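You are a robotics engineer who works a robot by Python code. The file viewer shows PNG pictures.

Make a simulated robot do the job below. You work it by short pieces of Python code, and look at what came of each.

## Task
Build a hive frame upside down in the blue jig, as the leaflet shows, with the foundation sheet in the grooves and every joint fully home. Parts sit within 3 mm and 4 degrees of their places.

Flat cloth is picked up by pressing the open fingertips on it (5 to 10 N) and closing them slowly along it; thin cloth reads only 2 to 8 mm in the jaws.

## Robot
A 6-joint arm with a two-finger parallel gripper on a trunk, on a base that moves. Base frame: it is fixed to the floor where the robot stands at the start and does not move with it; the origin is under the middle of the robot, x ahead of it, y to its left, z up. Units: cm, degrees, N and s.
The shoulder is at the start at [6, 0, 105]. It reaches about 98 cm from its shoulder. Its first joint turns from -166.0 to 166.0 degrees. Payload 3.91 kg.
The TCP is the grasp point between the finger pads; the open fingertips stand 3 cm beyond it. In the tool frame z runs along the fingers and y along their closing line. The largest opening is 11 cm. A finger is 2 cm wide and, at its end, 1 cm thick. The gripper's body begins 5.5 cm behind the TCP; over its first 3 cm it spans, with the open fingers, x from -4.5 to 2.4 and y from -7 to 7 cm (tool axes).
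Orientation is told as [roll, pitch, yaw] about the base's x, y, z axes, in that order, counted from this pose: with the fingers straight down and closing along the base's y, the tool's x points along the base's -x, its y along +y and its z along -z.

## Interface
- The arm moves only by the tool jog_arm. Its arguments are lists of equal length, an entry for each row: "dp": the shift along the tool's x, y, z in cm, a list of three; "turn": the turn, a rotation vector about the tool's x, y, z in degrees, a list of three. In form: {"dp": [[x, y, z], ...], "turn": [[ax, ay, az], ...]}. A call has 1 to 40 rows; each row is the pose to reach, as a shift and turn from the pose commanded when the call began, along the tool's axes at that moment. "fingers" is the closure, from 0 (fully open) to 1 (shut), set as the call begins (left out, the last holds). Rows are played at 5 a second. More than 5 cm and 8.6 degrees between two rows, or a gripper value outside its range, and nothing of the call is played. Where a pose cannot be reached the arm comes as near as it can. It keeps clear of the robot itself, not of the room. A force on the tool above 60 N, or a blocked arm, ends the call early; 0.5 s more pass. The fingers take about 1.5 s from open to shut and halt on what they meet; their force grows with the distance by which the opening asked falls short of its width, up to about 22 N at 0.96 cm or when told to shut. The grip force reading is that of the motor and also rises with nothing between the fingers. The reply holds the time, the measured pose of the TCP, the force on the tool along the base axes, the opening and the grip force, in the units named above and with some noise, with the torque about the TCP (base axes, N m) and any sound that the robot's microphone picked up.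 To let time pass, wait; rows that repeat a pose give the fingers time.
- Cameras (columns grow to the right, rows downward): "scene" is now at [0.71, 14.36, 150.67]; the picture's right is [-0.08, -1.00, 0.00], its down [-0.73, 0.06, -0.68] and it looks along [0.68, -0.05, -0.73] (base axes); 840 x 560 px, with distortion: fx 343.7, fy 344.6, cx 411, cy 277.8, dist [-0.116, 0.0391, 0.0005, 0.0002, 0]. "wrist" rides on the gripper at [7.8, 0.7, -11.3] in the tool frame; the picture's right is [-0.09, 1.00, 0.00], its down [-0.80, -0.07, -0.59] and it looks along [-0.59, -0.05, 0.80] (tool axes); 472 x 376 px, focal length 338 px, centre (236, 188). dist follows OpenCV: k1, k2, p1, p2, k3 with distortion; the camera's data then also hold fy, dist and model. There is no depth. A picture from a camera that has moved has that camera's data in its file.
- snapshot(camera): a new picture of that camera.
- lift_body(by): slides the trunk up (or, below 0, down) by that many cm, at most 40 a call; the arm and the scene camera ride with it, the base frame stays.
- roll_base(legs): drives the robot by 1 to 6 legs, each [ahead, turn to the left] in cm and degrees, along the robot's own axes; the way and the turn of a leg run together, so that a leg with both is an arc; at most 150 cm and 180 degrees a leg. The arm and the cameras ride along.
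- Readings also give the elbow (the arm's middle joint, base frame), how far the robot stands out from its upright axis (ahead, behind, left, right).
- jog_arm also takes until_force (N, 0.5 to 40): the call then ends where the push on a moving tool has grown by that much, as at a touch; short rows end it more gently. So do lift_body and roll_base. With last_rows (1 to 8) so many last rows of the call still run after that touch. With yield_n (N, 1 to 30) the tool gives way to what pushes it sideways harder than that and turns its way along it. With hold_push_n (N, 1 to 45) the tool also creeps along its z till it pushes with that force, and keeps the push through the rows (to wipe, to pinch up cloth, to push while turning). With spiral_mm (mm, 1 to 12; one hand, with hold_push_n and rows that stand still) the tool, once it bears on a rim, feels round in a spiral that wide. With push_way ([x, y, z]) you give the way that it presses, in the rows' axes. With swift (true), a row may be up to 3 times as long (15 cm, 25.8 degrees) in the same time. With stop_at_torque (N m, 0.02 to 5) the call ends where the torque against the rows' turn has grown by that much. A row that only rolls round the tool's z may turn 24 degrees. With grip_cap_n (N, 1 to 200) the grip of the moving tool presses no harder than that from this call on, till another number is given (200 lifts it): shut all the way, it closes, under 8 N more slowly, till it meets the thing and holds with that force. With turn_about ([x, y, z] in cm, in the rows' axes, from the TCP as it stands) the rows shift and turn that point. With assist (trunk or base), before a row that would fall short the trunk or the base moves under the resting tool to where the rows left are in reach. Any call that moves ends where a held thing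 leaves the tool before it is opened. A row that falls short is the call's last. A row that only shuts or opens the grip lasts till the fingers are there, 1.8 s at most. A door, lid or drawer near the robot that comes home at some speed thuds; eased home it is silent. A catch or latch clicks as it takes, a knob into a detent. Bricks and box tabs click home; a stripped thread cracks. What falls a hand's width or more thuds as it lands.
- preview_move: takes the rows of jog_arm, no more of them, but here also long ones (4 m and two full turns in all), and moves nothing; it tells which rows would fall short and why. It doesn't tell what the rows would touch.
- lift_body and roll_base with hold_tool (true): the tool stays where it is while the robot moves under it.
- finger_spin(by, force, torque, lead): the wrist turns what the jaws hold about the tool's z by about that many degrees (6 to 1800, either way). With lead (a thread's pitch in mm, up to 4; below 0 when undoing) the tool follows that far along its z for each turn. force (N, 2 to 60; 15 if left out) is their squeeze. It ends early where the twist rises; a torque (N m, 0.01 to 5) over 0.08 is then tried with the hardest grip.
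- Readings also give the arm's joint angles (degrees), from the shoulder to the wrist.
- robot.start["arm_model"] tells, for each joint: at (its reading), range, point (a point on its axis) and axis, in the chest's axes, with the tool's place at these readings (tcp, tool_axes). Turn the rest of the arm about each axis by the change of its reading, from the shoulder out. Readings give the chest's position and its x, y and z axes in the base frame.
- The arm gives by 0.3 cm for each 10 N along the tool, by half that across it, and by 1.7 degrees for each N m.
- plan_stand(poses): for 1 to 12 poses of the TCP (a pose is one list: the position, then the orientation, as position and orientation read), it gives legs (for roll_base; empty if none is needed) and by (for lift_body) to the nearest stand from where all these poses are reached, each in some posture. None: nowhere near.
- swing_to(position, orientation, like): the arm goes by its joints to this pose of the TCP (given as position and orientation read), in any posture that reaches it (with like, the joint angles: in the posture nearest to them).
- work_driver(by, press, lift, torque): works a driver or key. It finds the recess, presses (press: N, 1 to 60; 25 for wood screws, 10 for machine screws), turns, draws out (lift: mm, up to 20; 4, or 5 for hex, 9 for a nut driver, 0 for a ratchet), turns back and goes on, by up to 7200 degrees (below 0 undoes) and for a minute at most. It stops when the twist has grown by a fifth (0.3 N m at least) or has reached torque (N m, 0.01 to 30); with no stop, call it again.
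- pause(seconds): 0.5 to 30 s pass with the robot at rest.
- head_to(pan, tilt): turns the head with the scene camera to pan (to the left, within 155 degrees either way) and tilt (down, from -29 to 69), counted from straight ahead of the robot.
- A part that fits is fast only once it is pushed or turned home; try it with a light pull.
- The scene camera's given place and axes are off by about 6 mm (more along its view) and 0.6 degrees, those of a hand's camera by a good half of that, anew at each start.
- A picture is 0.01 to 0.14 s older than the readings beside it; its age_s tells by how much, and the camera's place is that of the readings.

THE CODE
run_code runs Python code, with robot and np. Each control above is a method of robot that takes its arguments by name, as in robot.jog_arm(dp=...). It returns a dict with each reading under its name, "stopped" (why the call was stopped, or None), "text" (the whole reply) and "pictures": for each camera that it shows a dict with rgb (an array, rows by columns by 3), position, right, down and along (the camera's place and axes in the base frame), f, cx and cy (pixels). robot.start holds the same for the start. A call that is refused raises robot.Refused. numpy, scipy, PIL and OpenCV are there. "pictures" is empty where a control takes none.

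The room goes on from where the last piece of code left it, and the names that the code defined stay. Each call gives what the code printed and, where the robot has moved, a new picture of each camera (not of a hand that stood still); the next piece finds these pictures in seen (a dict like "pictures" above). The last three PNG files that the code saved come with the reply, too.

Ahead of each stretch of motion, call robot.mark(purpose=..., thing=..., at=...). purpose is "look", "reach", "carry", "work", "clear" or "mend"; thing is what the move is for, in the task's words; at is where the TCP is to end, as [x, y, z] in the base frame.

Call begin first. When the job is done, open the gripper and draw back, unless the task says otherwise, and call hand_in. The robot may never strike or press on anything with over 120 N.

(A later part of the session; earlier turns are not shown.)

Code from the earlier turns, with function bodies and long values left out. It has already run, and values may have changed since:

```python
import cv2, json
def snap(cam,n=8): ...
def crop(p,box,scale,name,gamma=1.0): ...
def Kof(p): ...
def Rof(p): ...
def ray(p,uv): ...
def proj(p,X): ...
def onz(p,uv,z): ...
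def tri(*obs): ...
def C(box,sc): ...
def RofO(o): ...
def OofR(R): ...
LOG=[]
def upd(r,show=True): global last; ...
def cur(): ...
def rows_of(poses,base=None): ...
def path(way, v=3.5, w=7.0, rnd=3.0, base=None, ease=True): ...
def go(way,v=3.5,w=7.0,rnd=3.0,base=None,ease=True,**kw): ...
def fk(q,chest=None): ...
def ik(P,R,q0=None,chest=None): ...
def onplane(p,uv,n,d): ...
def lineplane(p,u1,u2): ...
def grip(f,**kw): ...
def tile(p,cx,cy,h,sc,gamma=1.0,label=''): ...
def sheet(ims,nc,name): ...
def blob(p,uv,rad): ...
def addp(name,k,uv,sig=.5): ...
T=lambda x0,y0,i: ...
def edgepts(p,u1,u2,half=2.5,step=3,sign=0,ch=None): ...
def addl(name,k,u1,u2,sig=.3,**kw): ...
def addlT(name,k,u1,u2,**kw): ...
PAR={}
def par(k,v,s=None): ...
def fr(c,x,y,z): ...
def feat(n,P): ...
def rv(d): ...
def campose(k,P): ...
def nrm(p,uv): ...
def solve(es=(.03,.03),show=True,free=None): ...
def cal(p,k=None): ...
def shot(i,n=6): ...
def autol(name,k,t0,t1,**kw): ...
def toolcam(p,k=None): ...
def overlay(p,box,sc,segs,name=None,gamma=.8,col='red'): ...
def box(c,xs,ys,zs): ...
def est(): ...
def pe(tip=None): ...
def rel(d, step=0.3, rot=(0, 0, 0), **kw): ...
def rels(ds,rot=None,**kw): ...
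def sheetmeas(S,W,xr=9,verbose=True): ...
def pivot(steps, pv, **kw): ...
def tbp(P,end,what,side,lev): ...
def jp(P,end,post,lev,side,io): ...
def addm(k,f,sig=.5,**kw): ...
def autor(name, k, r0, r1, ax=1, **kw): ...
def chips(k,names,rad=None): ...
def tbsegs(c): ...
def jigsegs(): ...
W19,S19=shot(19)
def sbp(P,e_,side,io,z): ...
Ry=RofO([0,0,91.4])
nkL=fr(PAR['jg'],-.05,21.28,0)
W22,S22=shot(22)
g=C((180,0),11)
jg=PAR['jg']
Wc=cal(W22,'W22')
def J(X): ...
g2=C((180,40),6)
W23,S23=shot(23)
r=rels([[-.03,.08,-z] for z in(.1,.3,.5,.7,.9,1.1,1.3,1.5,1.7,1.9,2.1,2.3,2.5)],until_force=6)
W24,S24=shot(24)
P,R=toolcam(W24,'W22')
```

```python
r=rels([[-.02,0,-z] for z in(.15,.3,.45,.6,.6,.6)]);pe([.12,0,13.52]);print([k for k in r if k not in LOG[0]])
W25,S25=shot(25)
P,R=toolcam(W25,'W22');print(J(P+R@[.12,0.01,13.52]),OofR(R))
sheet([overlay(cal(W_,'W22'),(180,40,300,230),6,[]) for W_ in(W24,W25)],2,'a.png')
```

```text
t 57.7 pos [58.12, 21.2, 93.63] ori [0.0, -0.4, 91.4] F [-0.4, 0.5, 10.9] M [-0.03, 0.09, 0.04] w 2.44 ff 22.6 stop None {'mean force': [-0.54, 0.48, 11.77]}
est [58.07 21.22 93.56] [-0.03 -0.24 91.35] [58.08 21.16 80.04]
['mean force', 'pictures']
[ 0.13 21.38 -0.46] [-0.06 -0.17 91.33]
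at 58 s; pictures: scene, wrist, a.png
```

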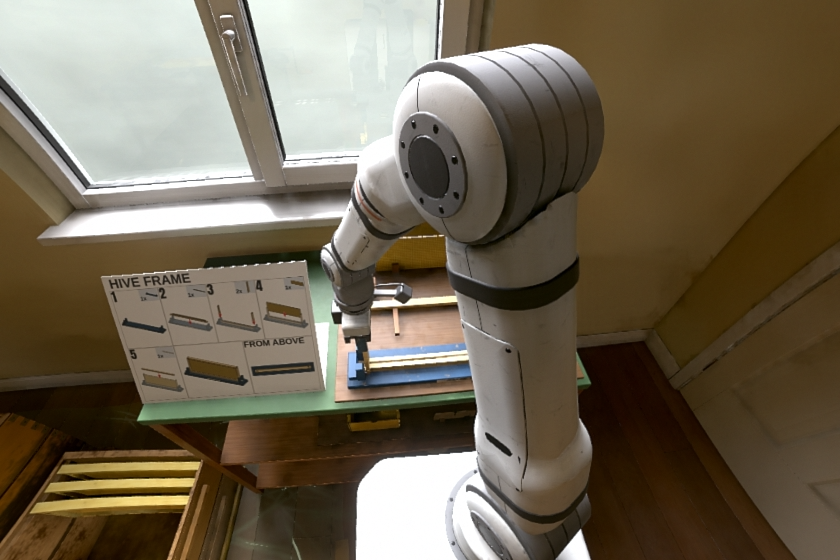

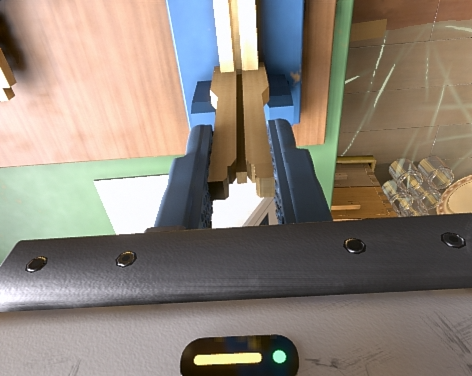

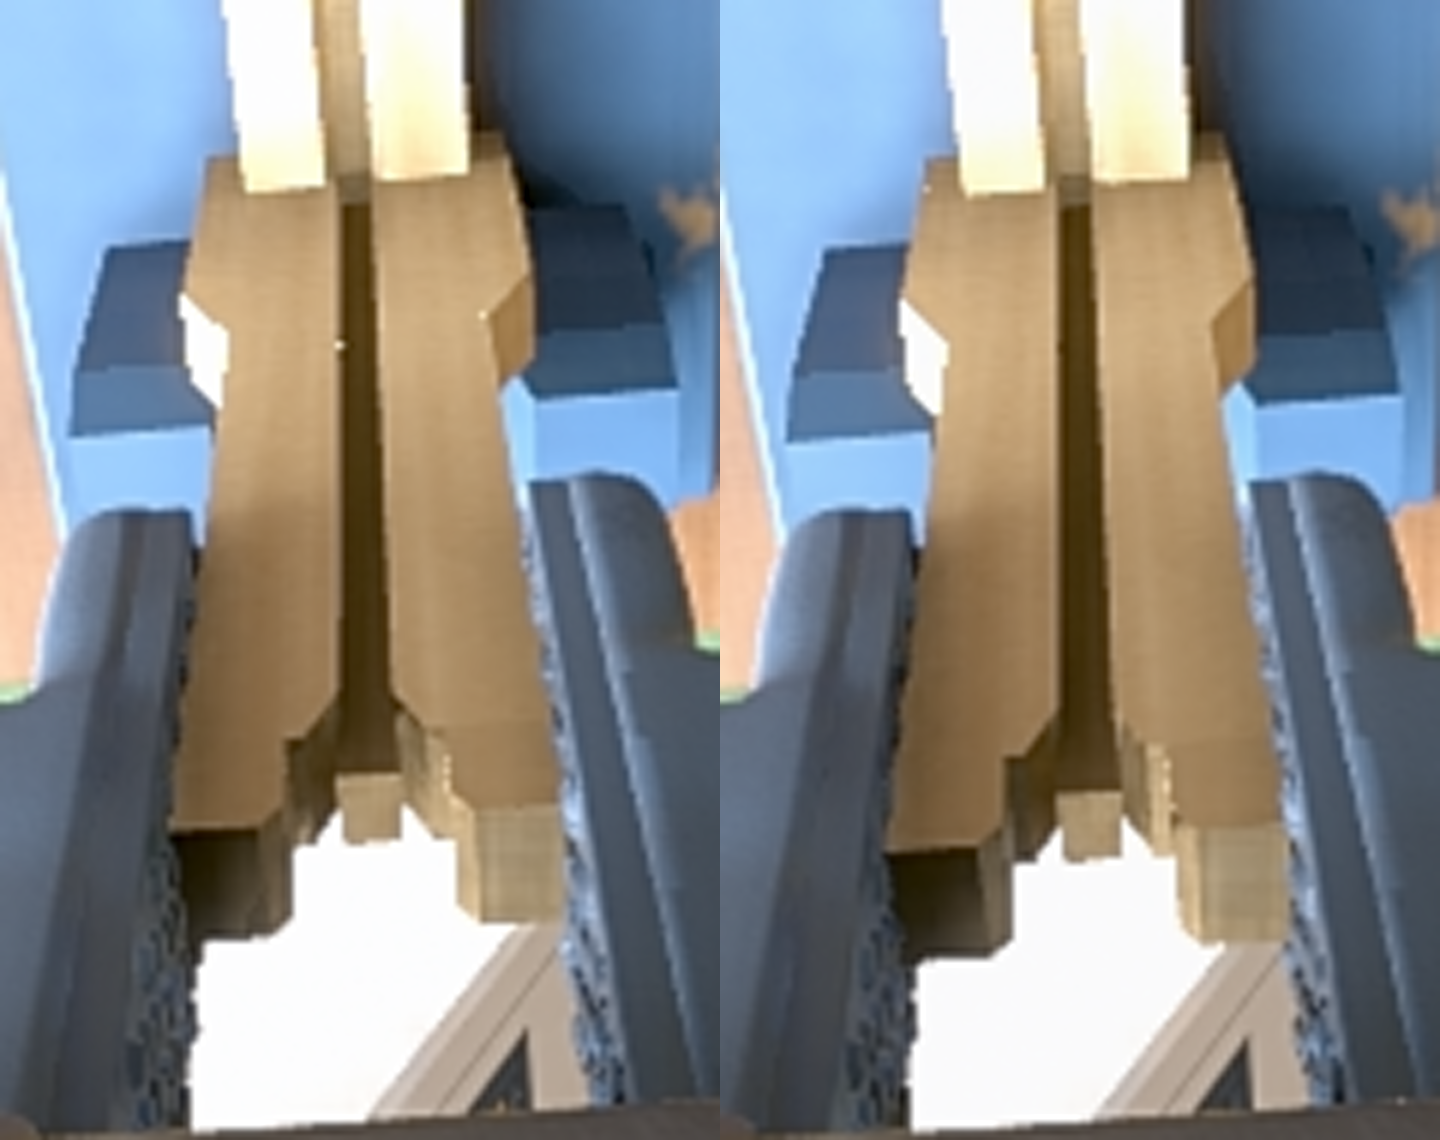

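```python
r=rels([[0,0,z] for z in(.2,.4,.55,.7,.7,.7)]);pe([.12,0,13.3])
W26,S26=shot(26)
sheet([overlay(cal(W_,'W22'),(180,10,300,200),6,[]) for W_ in(W25,W26)],2,'a.png')
sheet([overlay(cal(S_,'S7'),(345,340,385,390),14,[]) for S_ in(S19,S25,S26)],3,'b.png')
```

```text
t 59.0 pos [58.01, 21.11, 93.9] ori [0.0, -0.3, 91.4] F [0.2, 0.3, 0.1] M [0.01, -0.01, -0.04] w 2.44 ff 22.0 stop None {'mean force': [-0.02, 0.54, 0.23]}
est [58.07 21.14 93.86] [ 0.04 -0.22 91.4 ] [58.06 21.07 80.56]
at 59 s; pictures: scene, wrist, a.png, b.png
```

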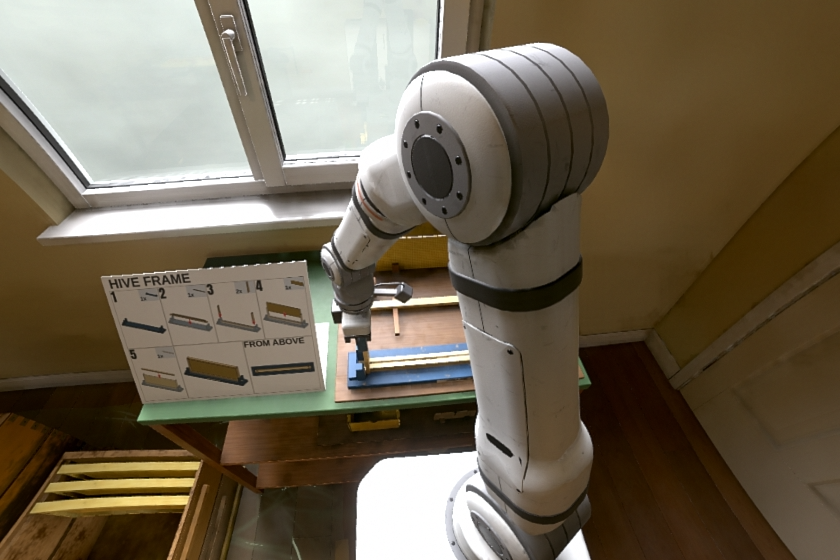

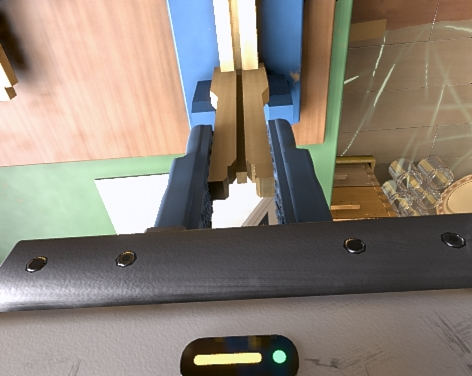

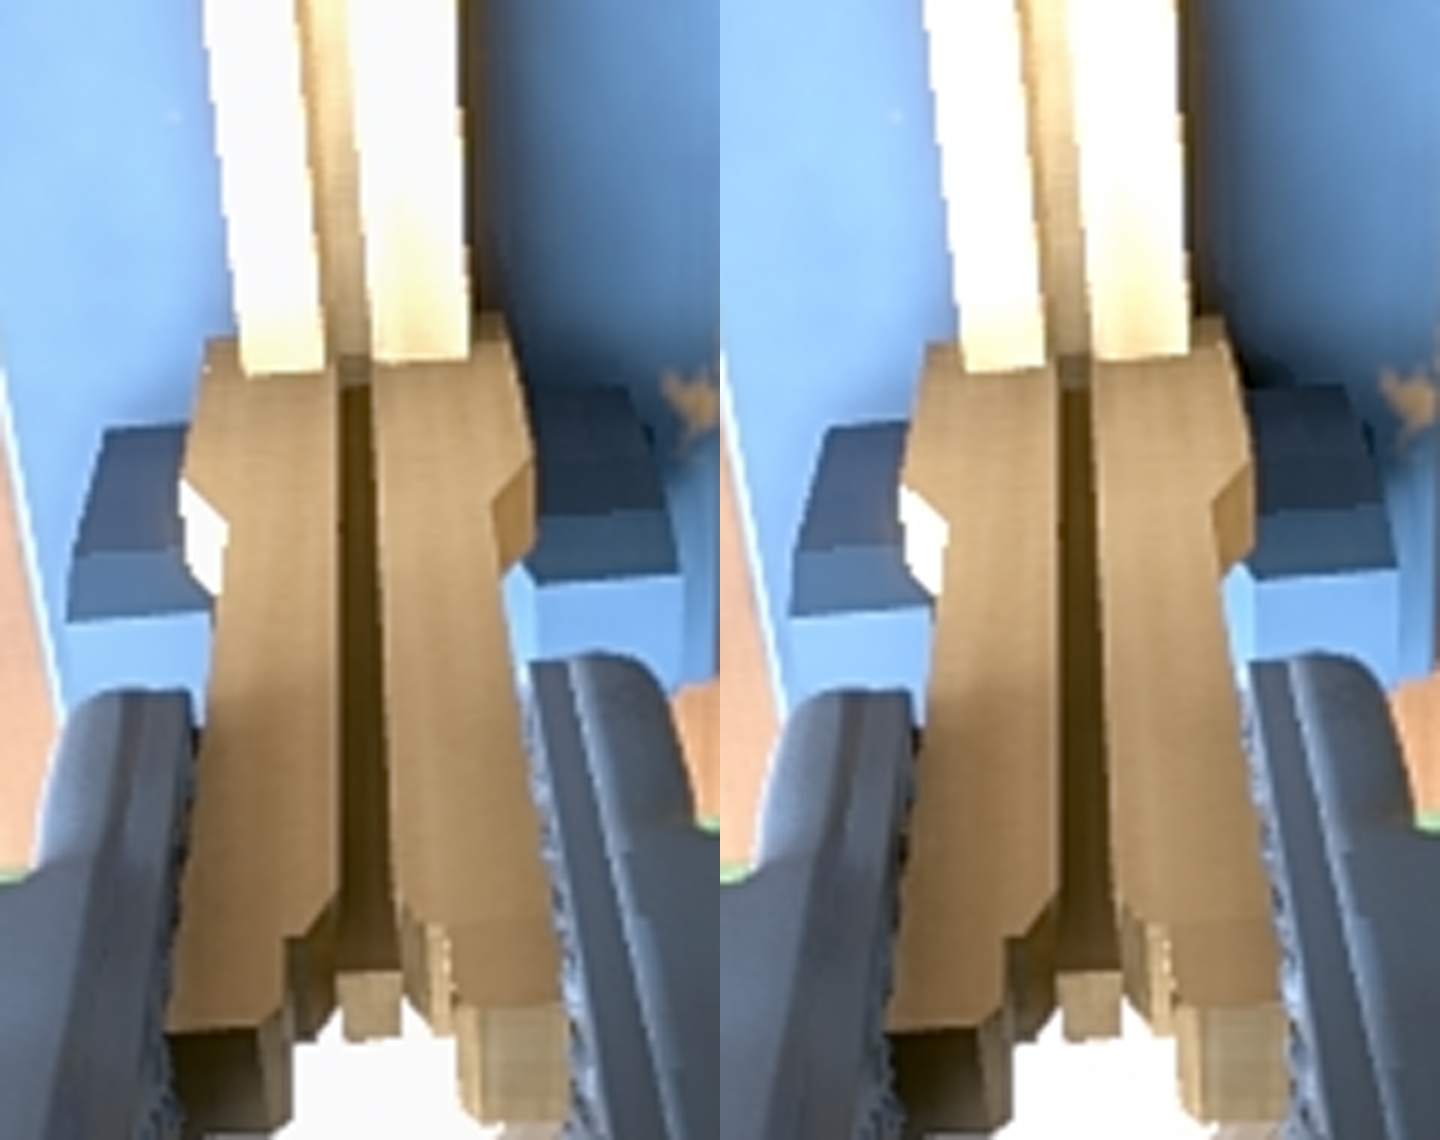

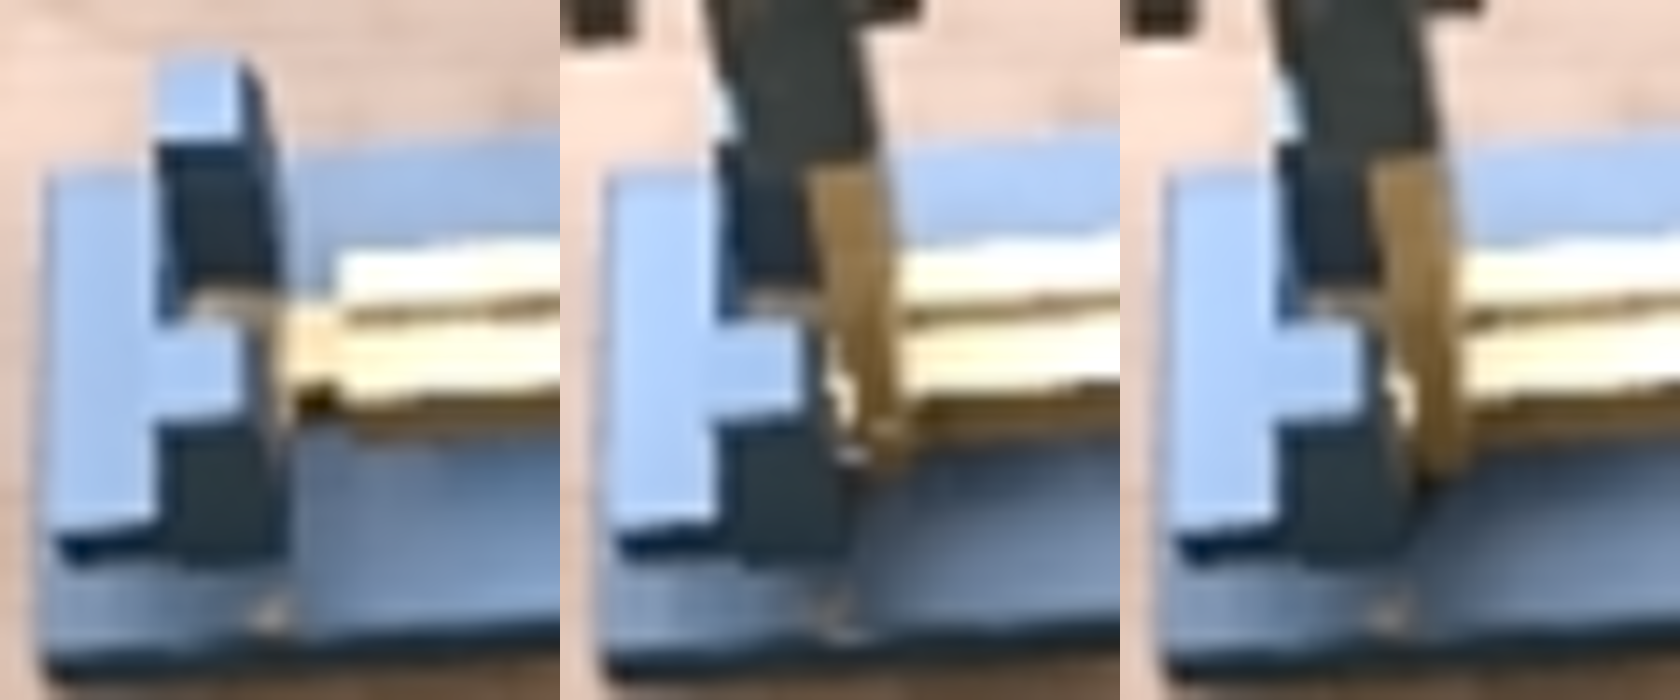

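```python
def shift(p1,p2,box):
    g1=np.log(p1['rgbf'].mean(2)+10).astype(np.float32);g2=np.log(p2['rgbf'].mean(2)+10).astype(np.float32)
    t=g1[box[1]:box[3],box[0]:box[2]];M=np.array([[1,0,box[0]],[0,1,box[1]]],np.float32)
    cc,M=cv2.findTransformECC(t,g2,M,cv2.MOTION_TRANSLATION,(3,100,1e-6),None,1);return (M[:,2]-box[:2]).round(2),round(cc,3)
for n_,bx in dict(topbar=(373,355,400,374),jig=(345,362,360,385),hand=(340,305,372,330),chip=(360,380,372,390)).items(): print(n_,shift(S25,S26,bx),shift(S24,S26,bx))
for n_,bx in dict(shoulderL=(216,62,228,77),shoulderR=(250,60,262,74),post=(188,76,208,120),chip=(288,68,300,88),bartop=(232,165,262,190)).items(): print(n_,shift(W25,W26,bx),shift(W24,W26,bx))
```

```text
topbar (array([1.53, 0.01]), 0.999) (array([0.13, 0.01]), 0.999)
jig (array([-0.02,  0.17]), 0.997) (array([-0.01,  0.05]), 0.999)
hand (array([ 0.14, -0.63]), 0.952) (array([0.09, 0.13]), 0.983)
chip (array([0.71, 0.05]), 0.969) (array([0.06, 0.03]), 0.996)
shoulderL (array([ 0.29, -0.31]), 0.982) (array([0.03, 0.11]), 0.991)
shoulderR (array([-0.04, -0.5 ]), 0.987) (array([0.07, 0.17]), 0.989)
post (array([ 0.43, -0.56]), 0.991) (array([0.  , 0.07]), 0.999)
chip (array([-0.4 , -0.25]), 0.986) (array([0.05, 0.14]), 0.996)
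bartop (array([0.03, 0.02]), 0.999) (array([0.08, 3.01]), 0.988)
at 59 s; pictures: none, as the robot has not moved
```

```python
def sbsegs(P,R,zb=13.52,x0=.12):
    o=[]
    for x in(x0-.46,x0+.46):
        pts=[(1.25,zb-14.47),(1.25,zb-5.9),(1.75,zb-4.9),(1.75,zb),(.87,zb),(.87,zb-1),(-.87,zb-1),(-.87,zb),(-1.75,zb)]
        for u,v in zip(pts[:3],pts[1:4]): o.append([P+R@[x,*u],P+R@[x,*v]])
    o.append([P+R@[x0-.46,1.75,zb],P+R@[x0+.46,1.75,zb]])
    return o
ims=[];ims2=[]
for S_,W_ in((S22,W22),(S23,W23),(S24,W24)):
    P,R=toolcam(W_,'W22');ims.append(overlay(cal(S_,'S7'),(354,354,378,384),20,sbsegs(P,R)+[[jp(PAR,'L','F','b','f','i'),jp(PAR,'L','F','b','f','o')]],gamma=.6));ims2.append(overlay(S_,(354,354,378,384),20,[],gamma=.6))
sheet(ims+ims2,3,'a.png')
sheet([overlay(W_,(210,52,270,82),24,[],gamma=1.2) for W_ in(W22,W24)],1,'b.png')
```

```text
at 59 s; pictures: a.png, b.png
```

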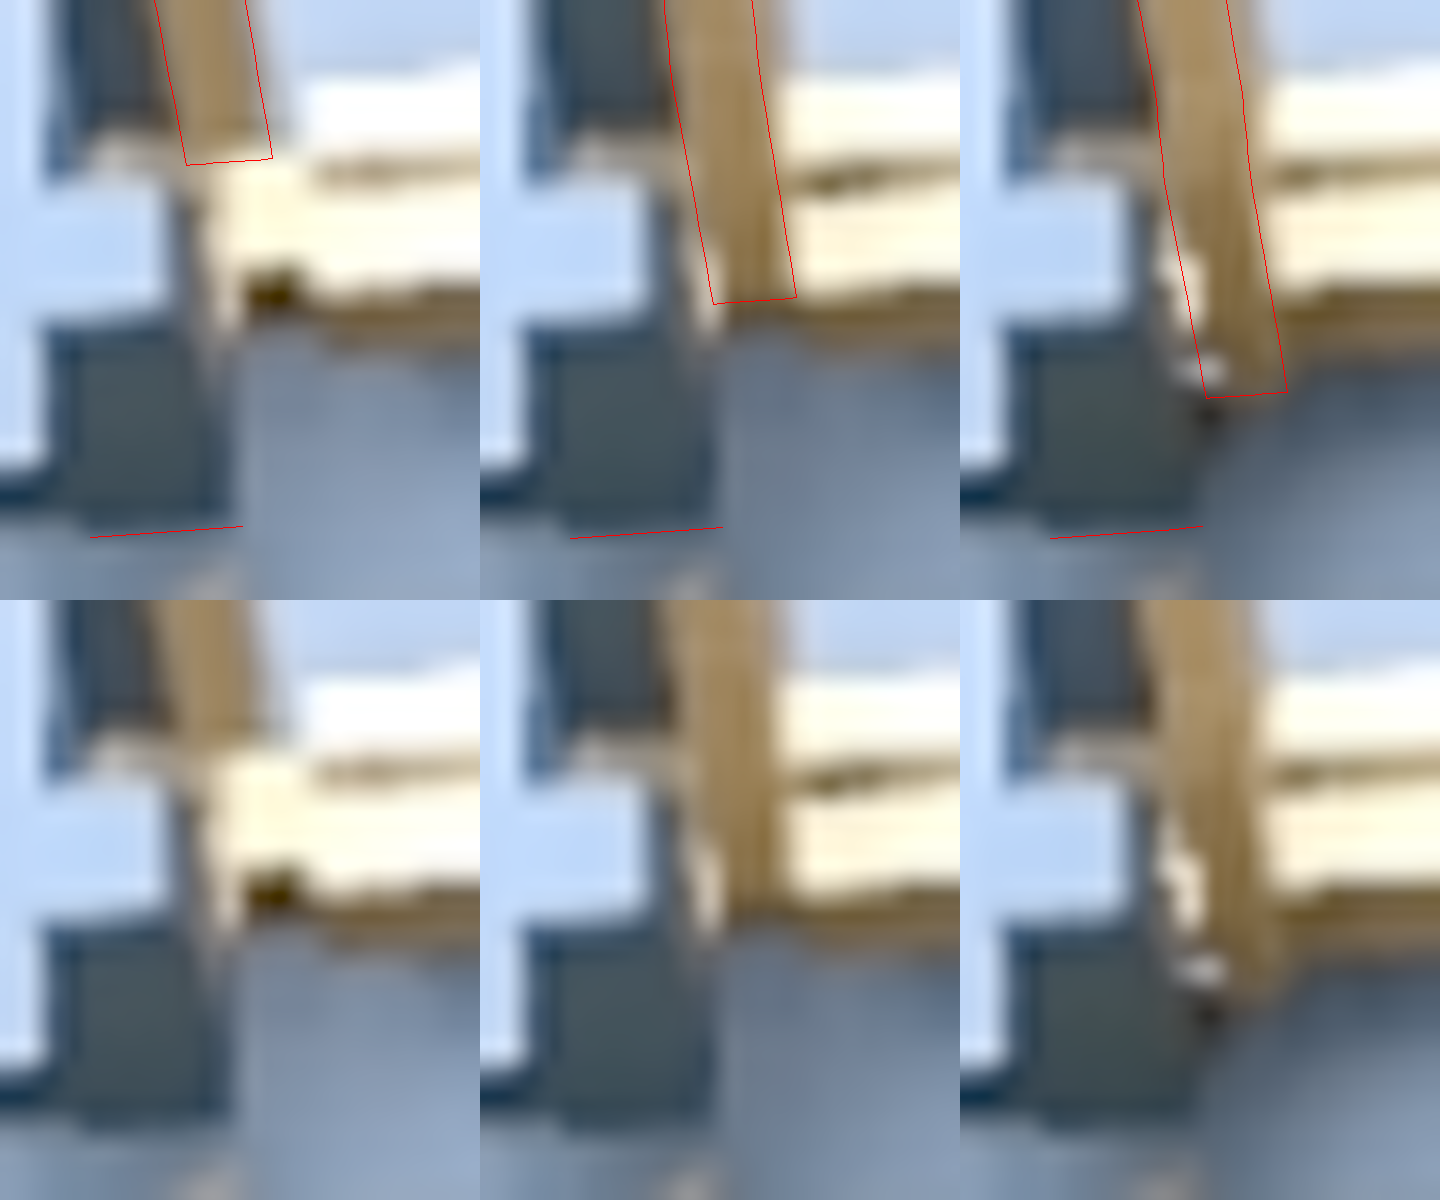

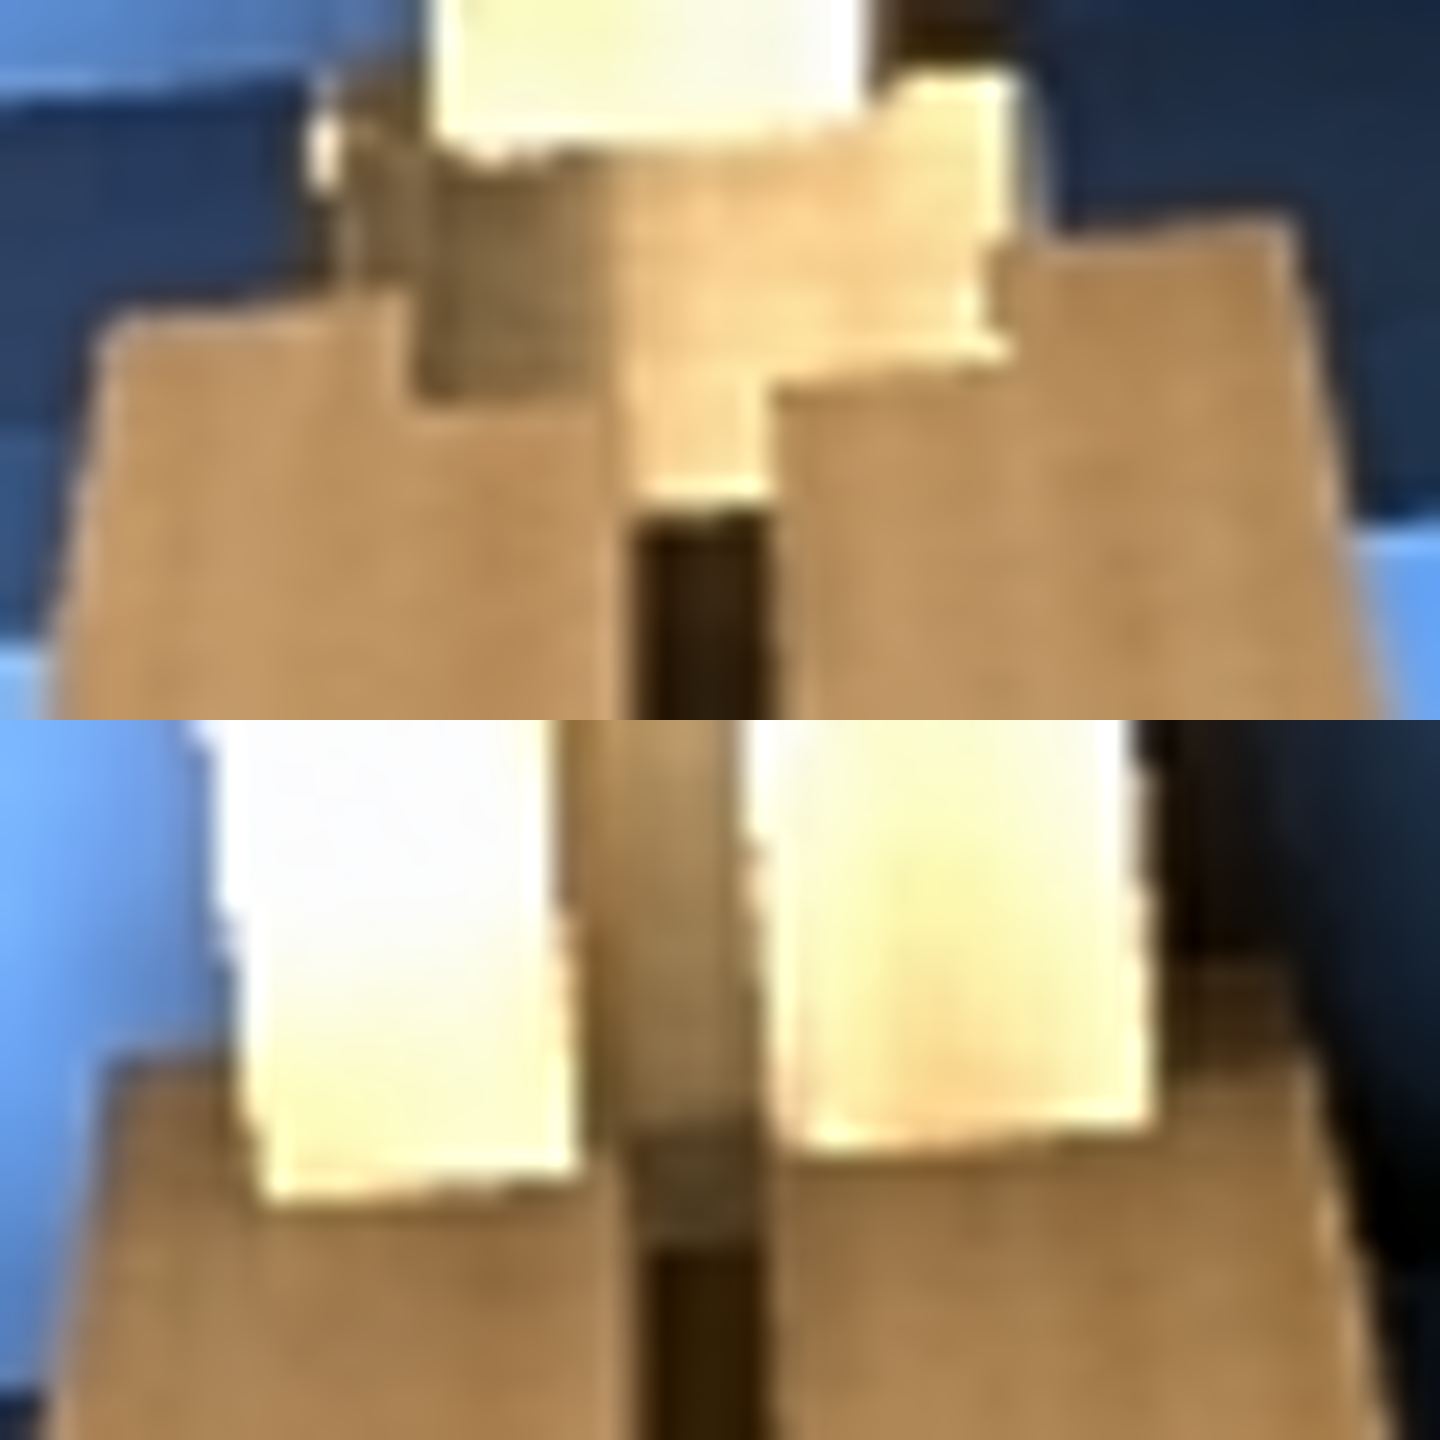

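```python
robot.mark(purpose='work',thing='left side bar',at=[58.0,21.1,89.3])
r=rels([[-.02,0,-z] for z in(.25,.6,1,1.5,2,2.5,3,3.5,4,4.4,4.7,4.9,5.1,5.3,5.45,5.6,5.6,5.6)],until_force=32);pe();print(r['text'][:260])
W27,S27=shot(27)
crop(W27,(140,20,340,260),5,'a.png');crop(S27,(325,300,415,400),11,'b.png',.7)
```

```text
t 62.9 pos [58.15, 21.26, 89.59] ori [0.1, -0.4, 91.4] F [-2.3, 0.9, 6.0] M [0.09, 0.08, -0.03] w 2.5 ff 22.1 stop stopped in row 17: the force on the tool changed by as much as was asked; the commanded pose now lies on the row's line, as far along as the tool got {}
est [58.1  21.27 89.56] [ 0.1  -0.4  91.34] 
time_s: 62.9
position: [58.15, 21.26, 89.59]
orientation: [0.1, -0.4, 91.4]
force: [-2.3, 0.9, 6.0]
moment: [0.09, 0.08, -0.03]
width: 2.5
finger_force: 22.1
joint angles: [-32.4, 21.7, 0.0, 129.6, 0.8, 28.6, -59.7]
elbow: [40.42, 9.64, 140.84]
joints allow a
at 63 s; pictures: scene, wrist, a.png, b.png
```

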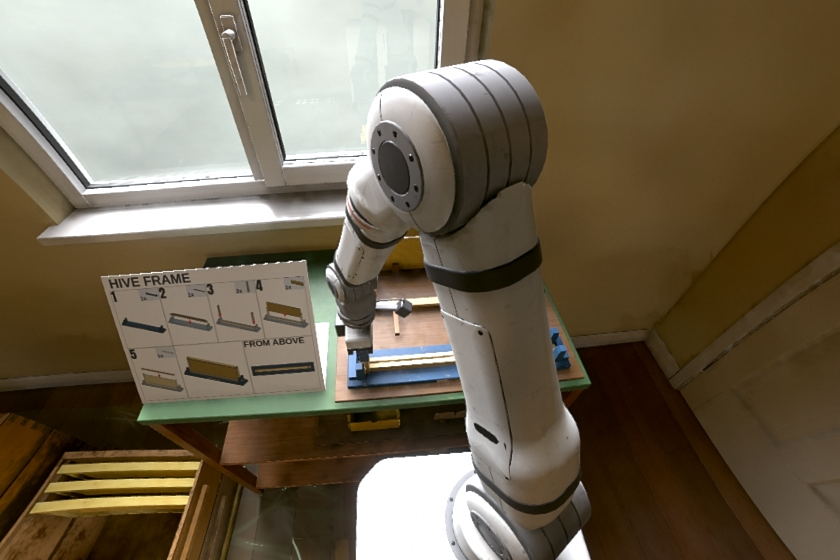

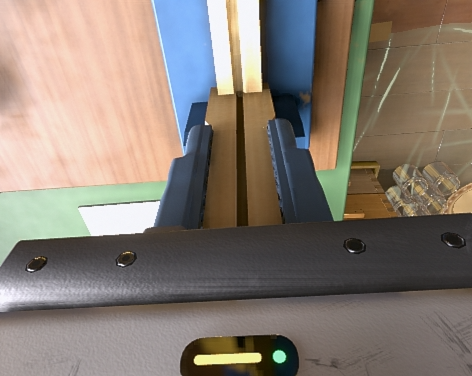

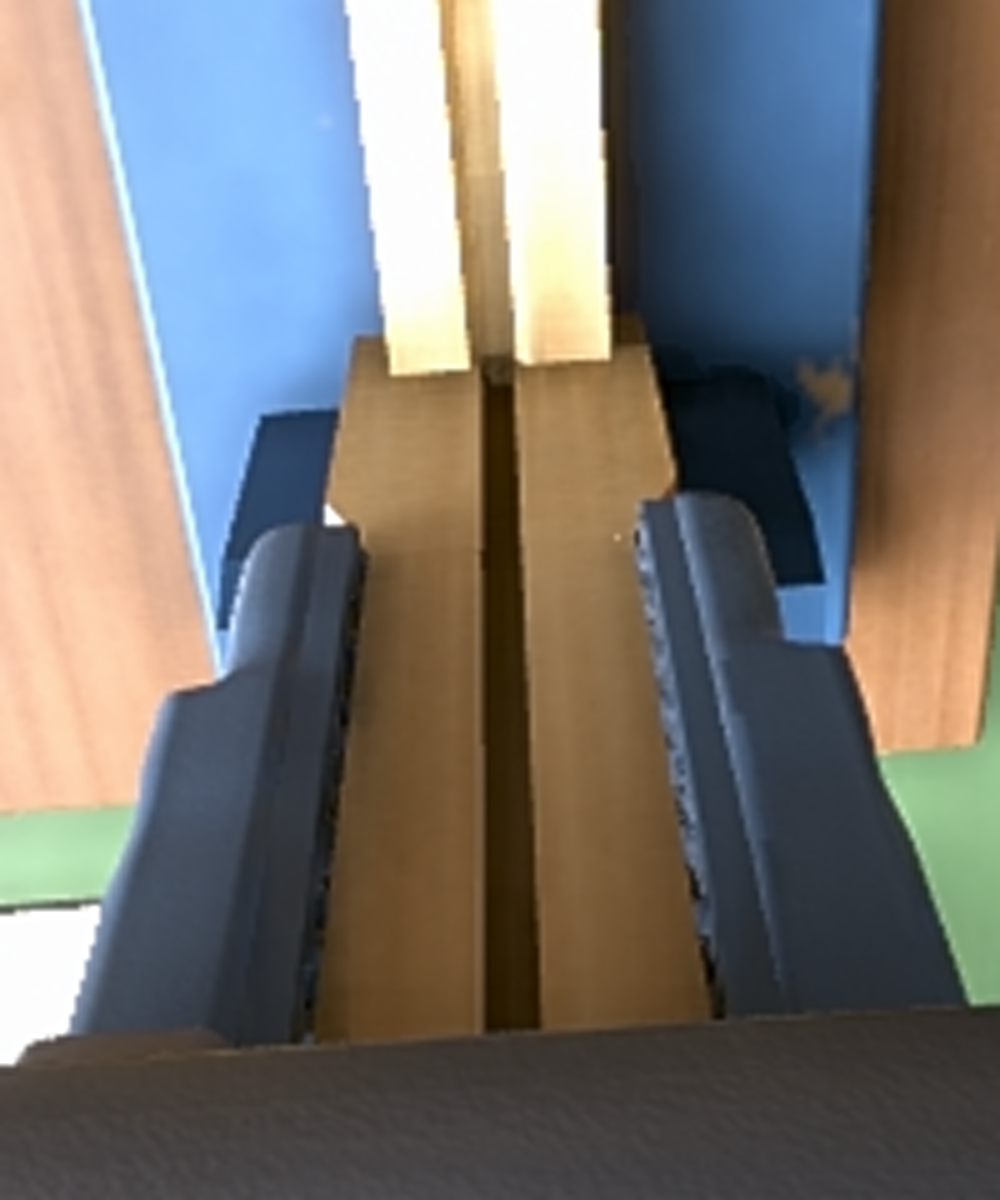

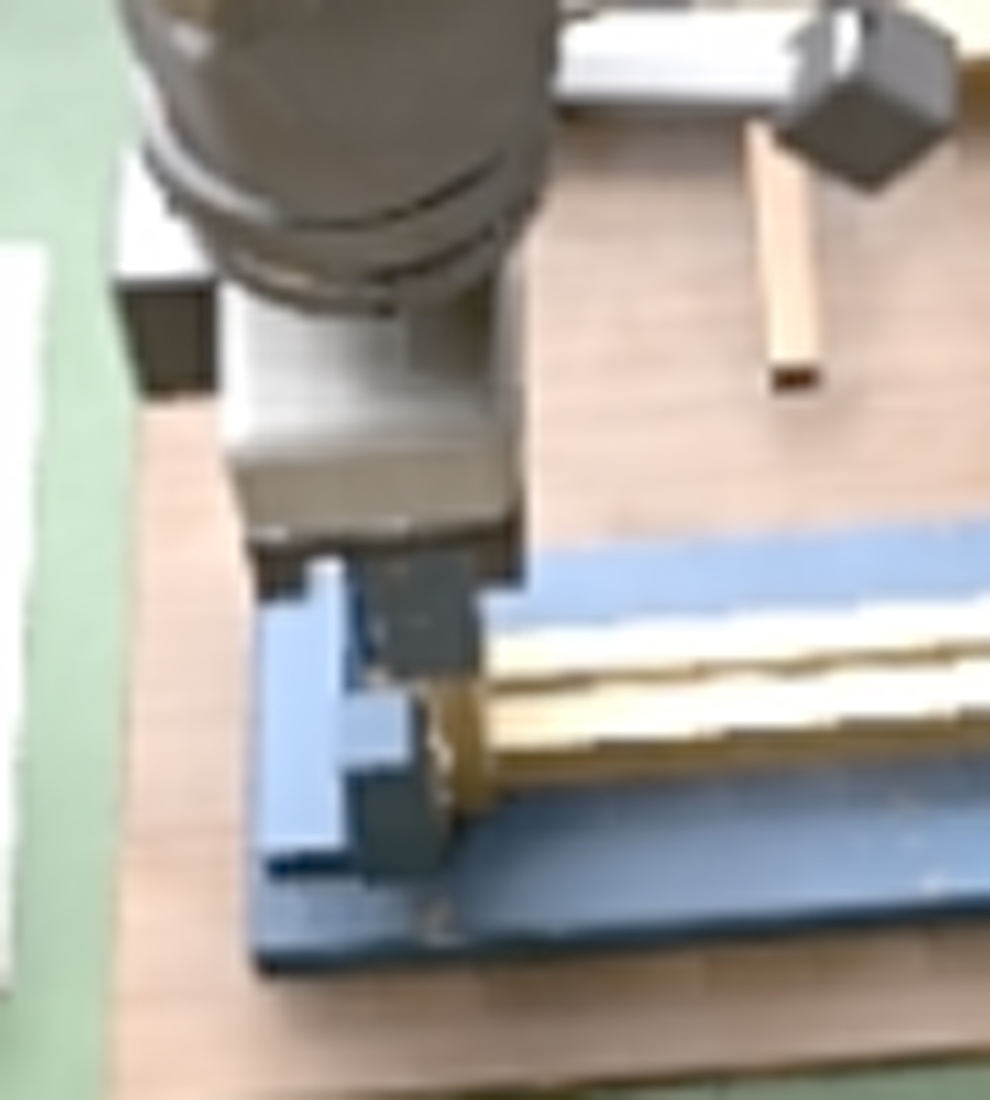

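```python
r=rels([[-.04,-.03,z] for z in(.2,.45,.7,.7,.7,.7)],until_force=10);pe()
W28,S28=shot(28)
sheet([overlay(W_,(170,40,320,160),5,[]) for W_ in(W27,W28)],2,'a.png')
sheet([overlay(S_,(345,340,395,390),14,[]) for S_ in(S27,S28)],2,'b.png')
for n_,bx in dict(shoulderL=(213,88,226,101),shoulderR=(254,85,266,98),postL=(186,97,204,135),chip=(297,88,310,110),taper=(200,112,210,124)).items(): print(n_,shift(W27,W28,bx))
```

```text
t 64.3 pos [58.17, 21.16, 90.1] ori [0.0, -0.2, 91.4] F [0.2, 0.4, -0.3] M [-0.02, 0.02, 0.0] w 2.49 ff 22.6 stop None {'mean force': [0.07, 0.23, 0.03]}
est [58.11 21.09 90.07] [-0.02 -0.2  91.41] 
shoulderL (array([ 0.31, -2.2 ]), 0.969)
shoulderR (array([-0.87, -2.23]), 0.984)
postL (array([ 0.75, -1.66]), 0.978)
chip (array([-1.51, -2.18]), 0.967)
taper (array([-0.02,  0.08]), 0.999)
at 64 s; pictures: scene, wrist, a.png, b.png
```

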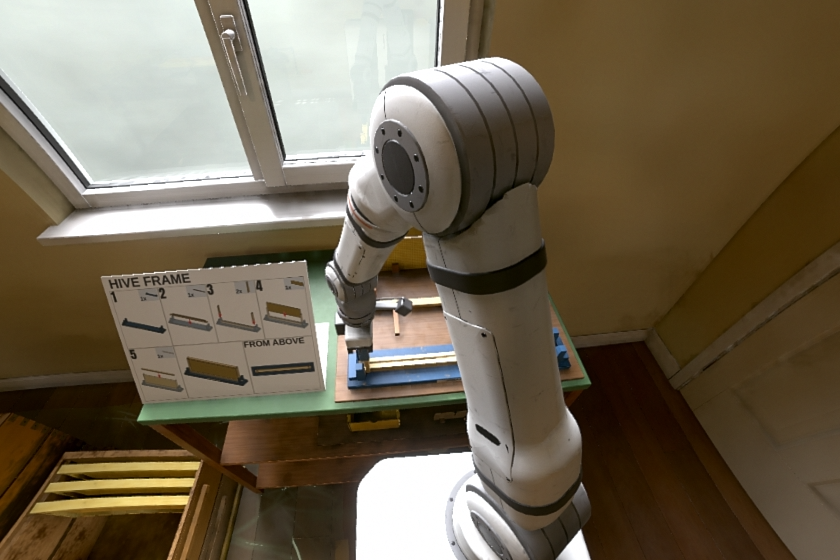

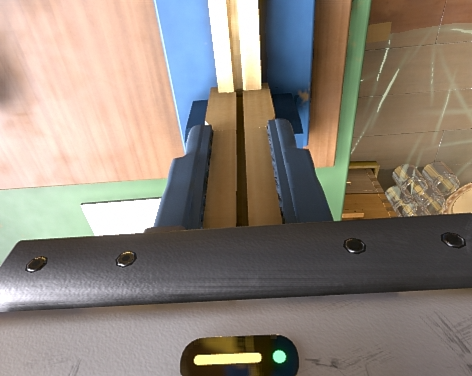

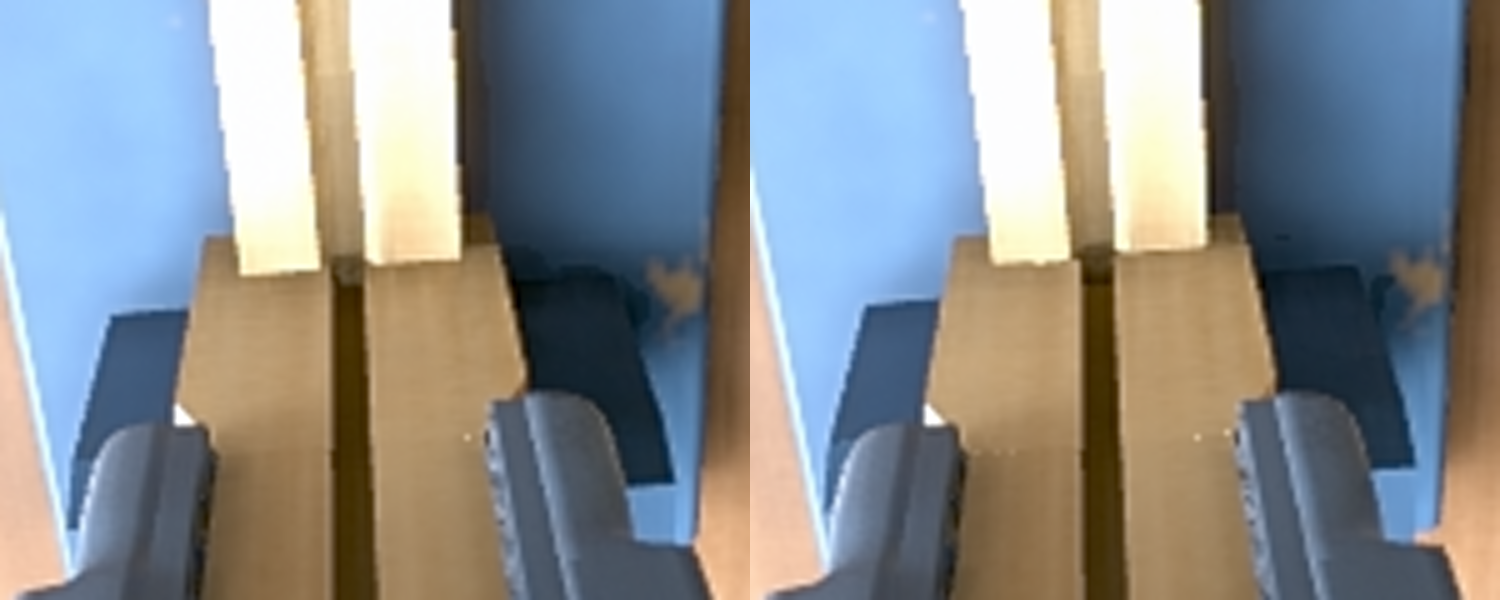

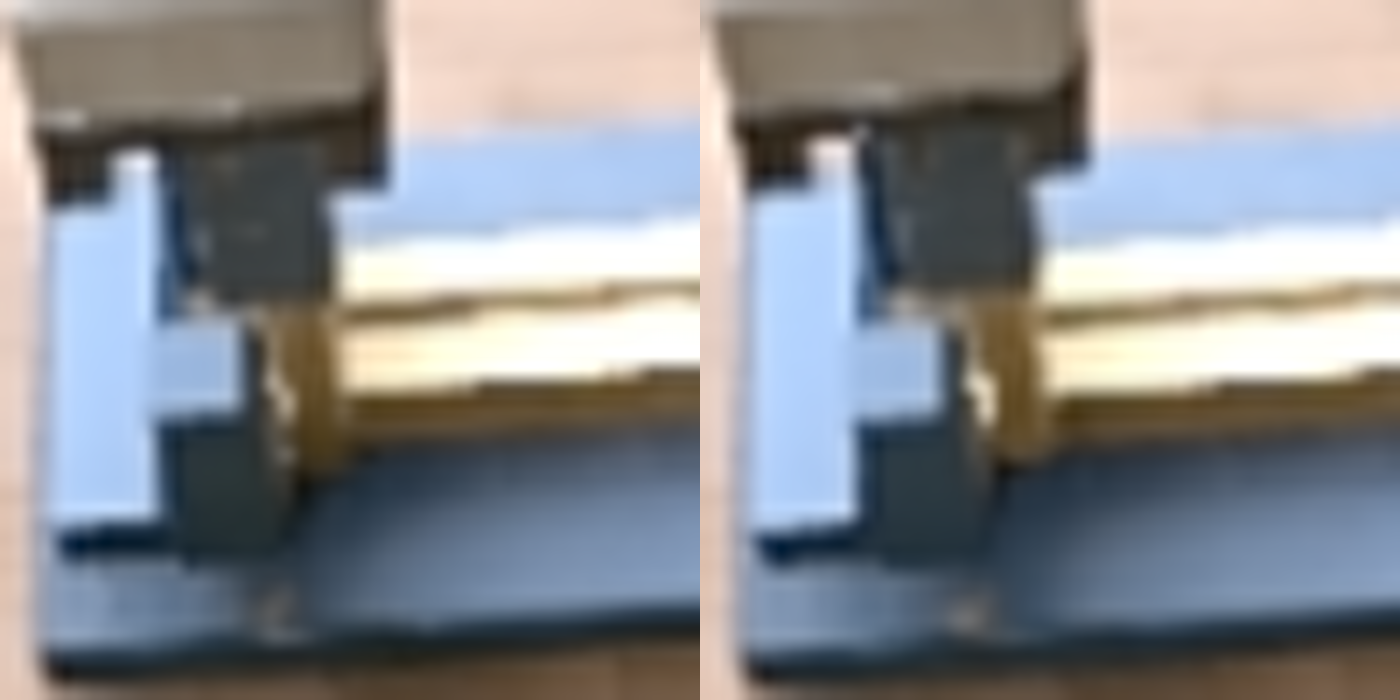

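```python
print({l.split(':')[0] for x in LOG for l in x['text'].split('\n')})
r=rels([[-.02,0,-z] for z in(.2,.4,.6,.8)]);pe()
robot.mark(purpose='clear',thing='left side bar',at=[58.1,21.1,99])
r=rels([[0,0,.2],[0,0,.3],[0,0,.35],[0,0,.4]],fingers=0.58)
W29,S29=shot(29,4)
P,R=est();tg=[83.55,-19.6,97.6]
robot.mark(purpose='reach',thing='right side bar',at=tg)
r=go([([P[0],P[1],100.5],Ry),([82,-17,100],Ry),(tg,Ry)],v=3.6,rnd=2,base=est());pe()
W30,S30=shot(30)
crop(W30,(170,30,310,160),9,'a.png');crop(S30,(325,300,415,400),11,'b.png',.7);crop(W29,(140,20,340,260),5,'c.png')
```

```text
{'time_s', 'stands out', 'finger_force', 'joint angles', 'mean force', 'head pan, tilt', 'stopped in row 11', 'stopped in row 17', 'robot x, y, heading', 'chest position', 'force', "joints allow a turn about the tool's z of", 'trunk travel left (down, up)', 'stopped in row 5', 'elbow', 'orientation', 'chest axes', 'stopped in row 7', 'width', 'moment', 'position'}
t 65.3 pos [58.09, 21.28, 89.6] ori [0.1, -0.2, 91.3] F [-0.5, -2.0, 10.3] M [-0.23, 0.08, 0.02] w 2.49 ff 21.9 stop None {}
est [57.99 21.15 89.6 ] [ 0.05 -0.13 91.38] 
t 66.3 pos [58.07, 21.16, 89.77] ori [-0.1, -0.5, 91.4] F [-0.5, 0.2, 0.5] M [0.02, 0.04, 0.01] w 4.59 ff 0.0 stop None {}
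t 70.6 pos [83.72, -19.61, 97.43] ori [0.1, 0.0, 91.3] F [-0.3, 0.9, -0.5] M [0.04, 0.03, -0.02] w 4.59 ff 0.2 stop None {}
est [ 83.58 -19.61  97.53] [ 0.02  0.02 91.36]
at 71 s; pictures: scene, wrist, a.png, b.png, c.png
```

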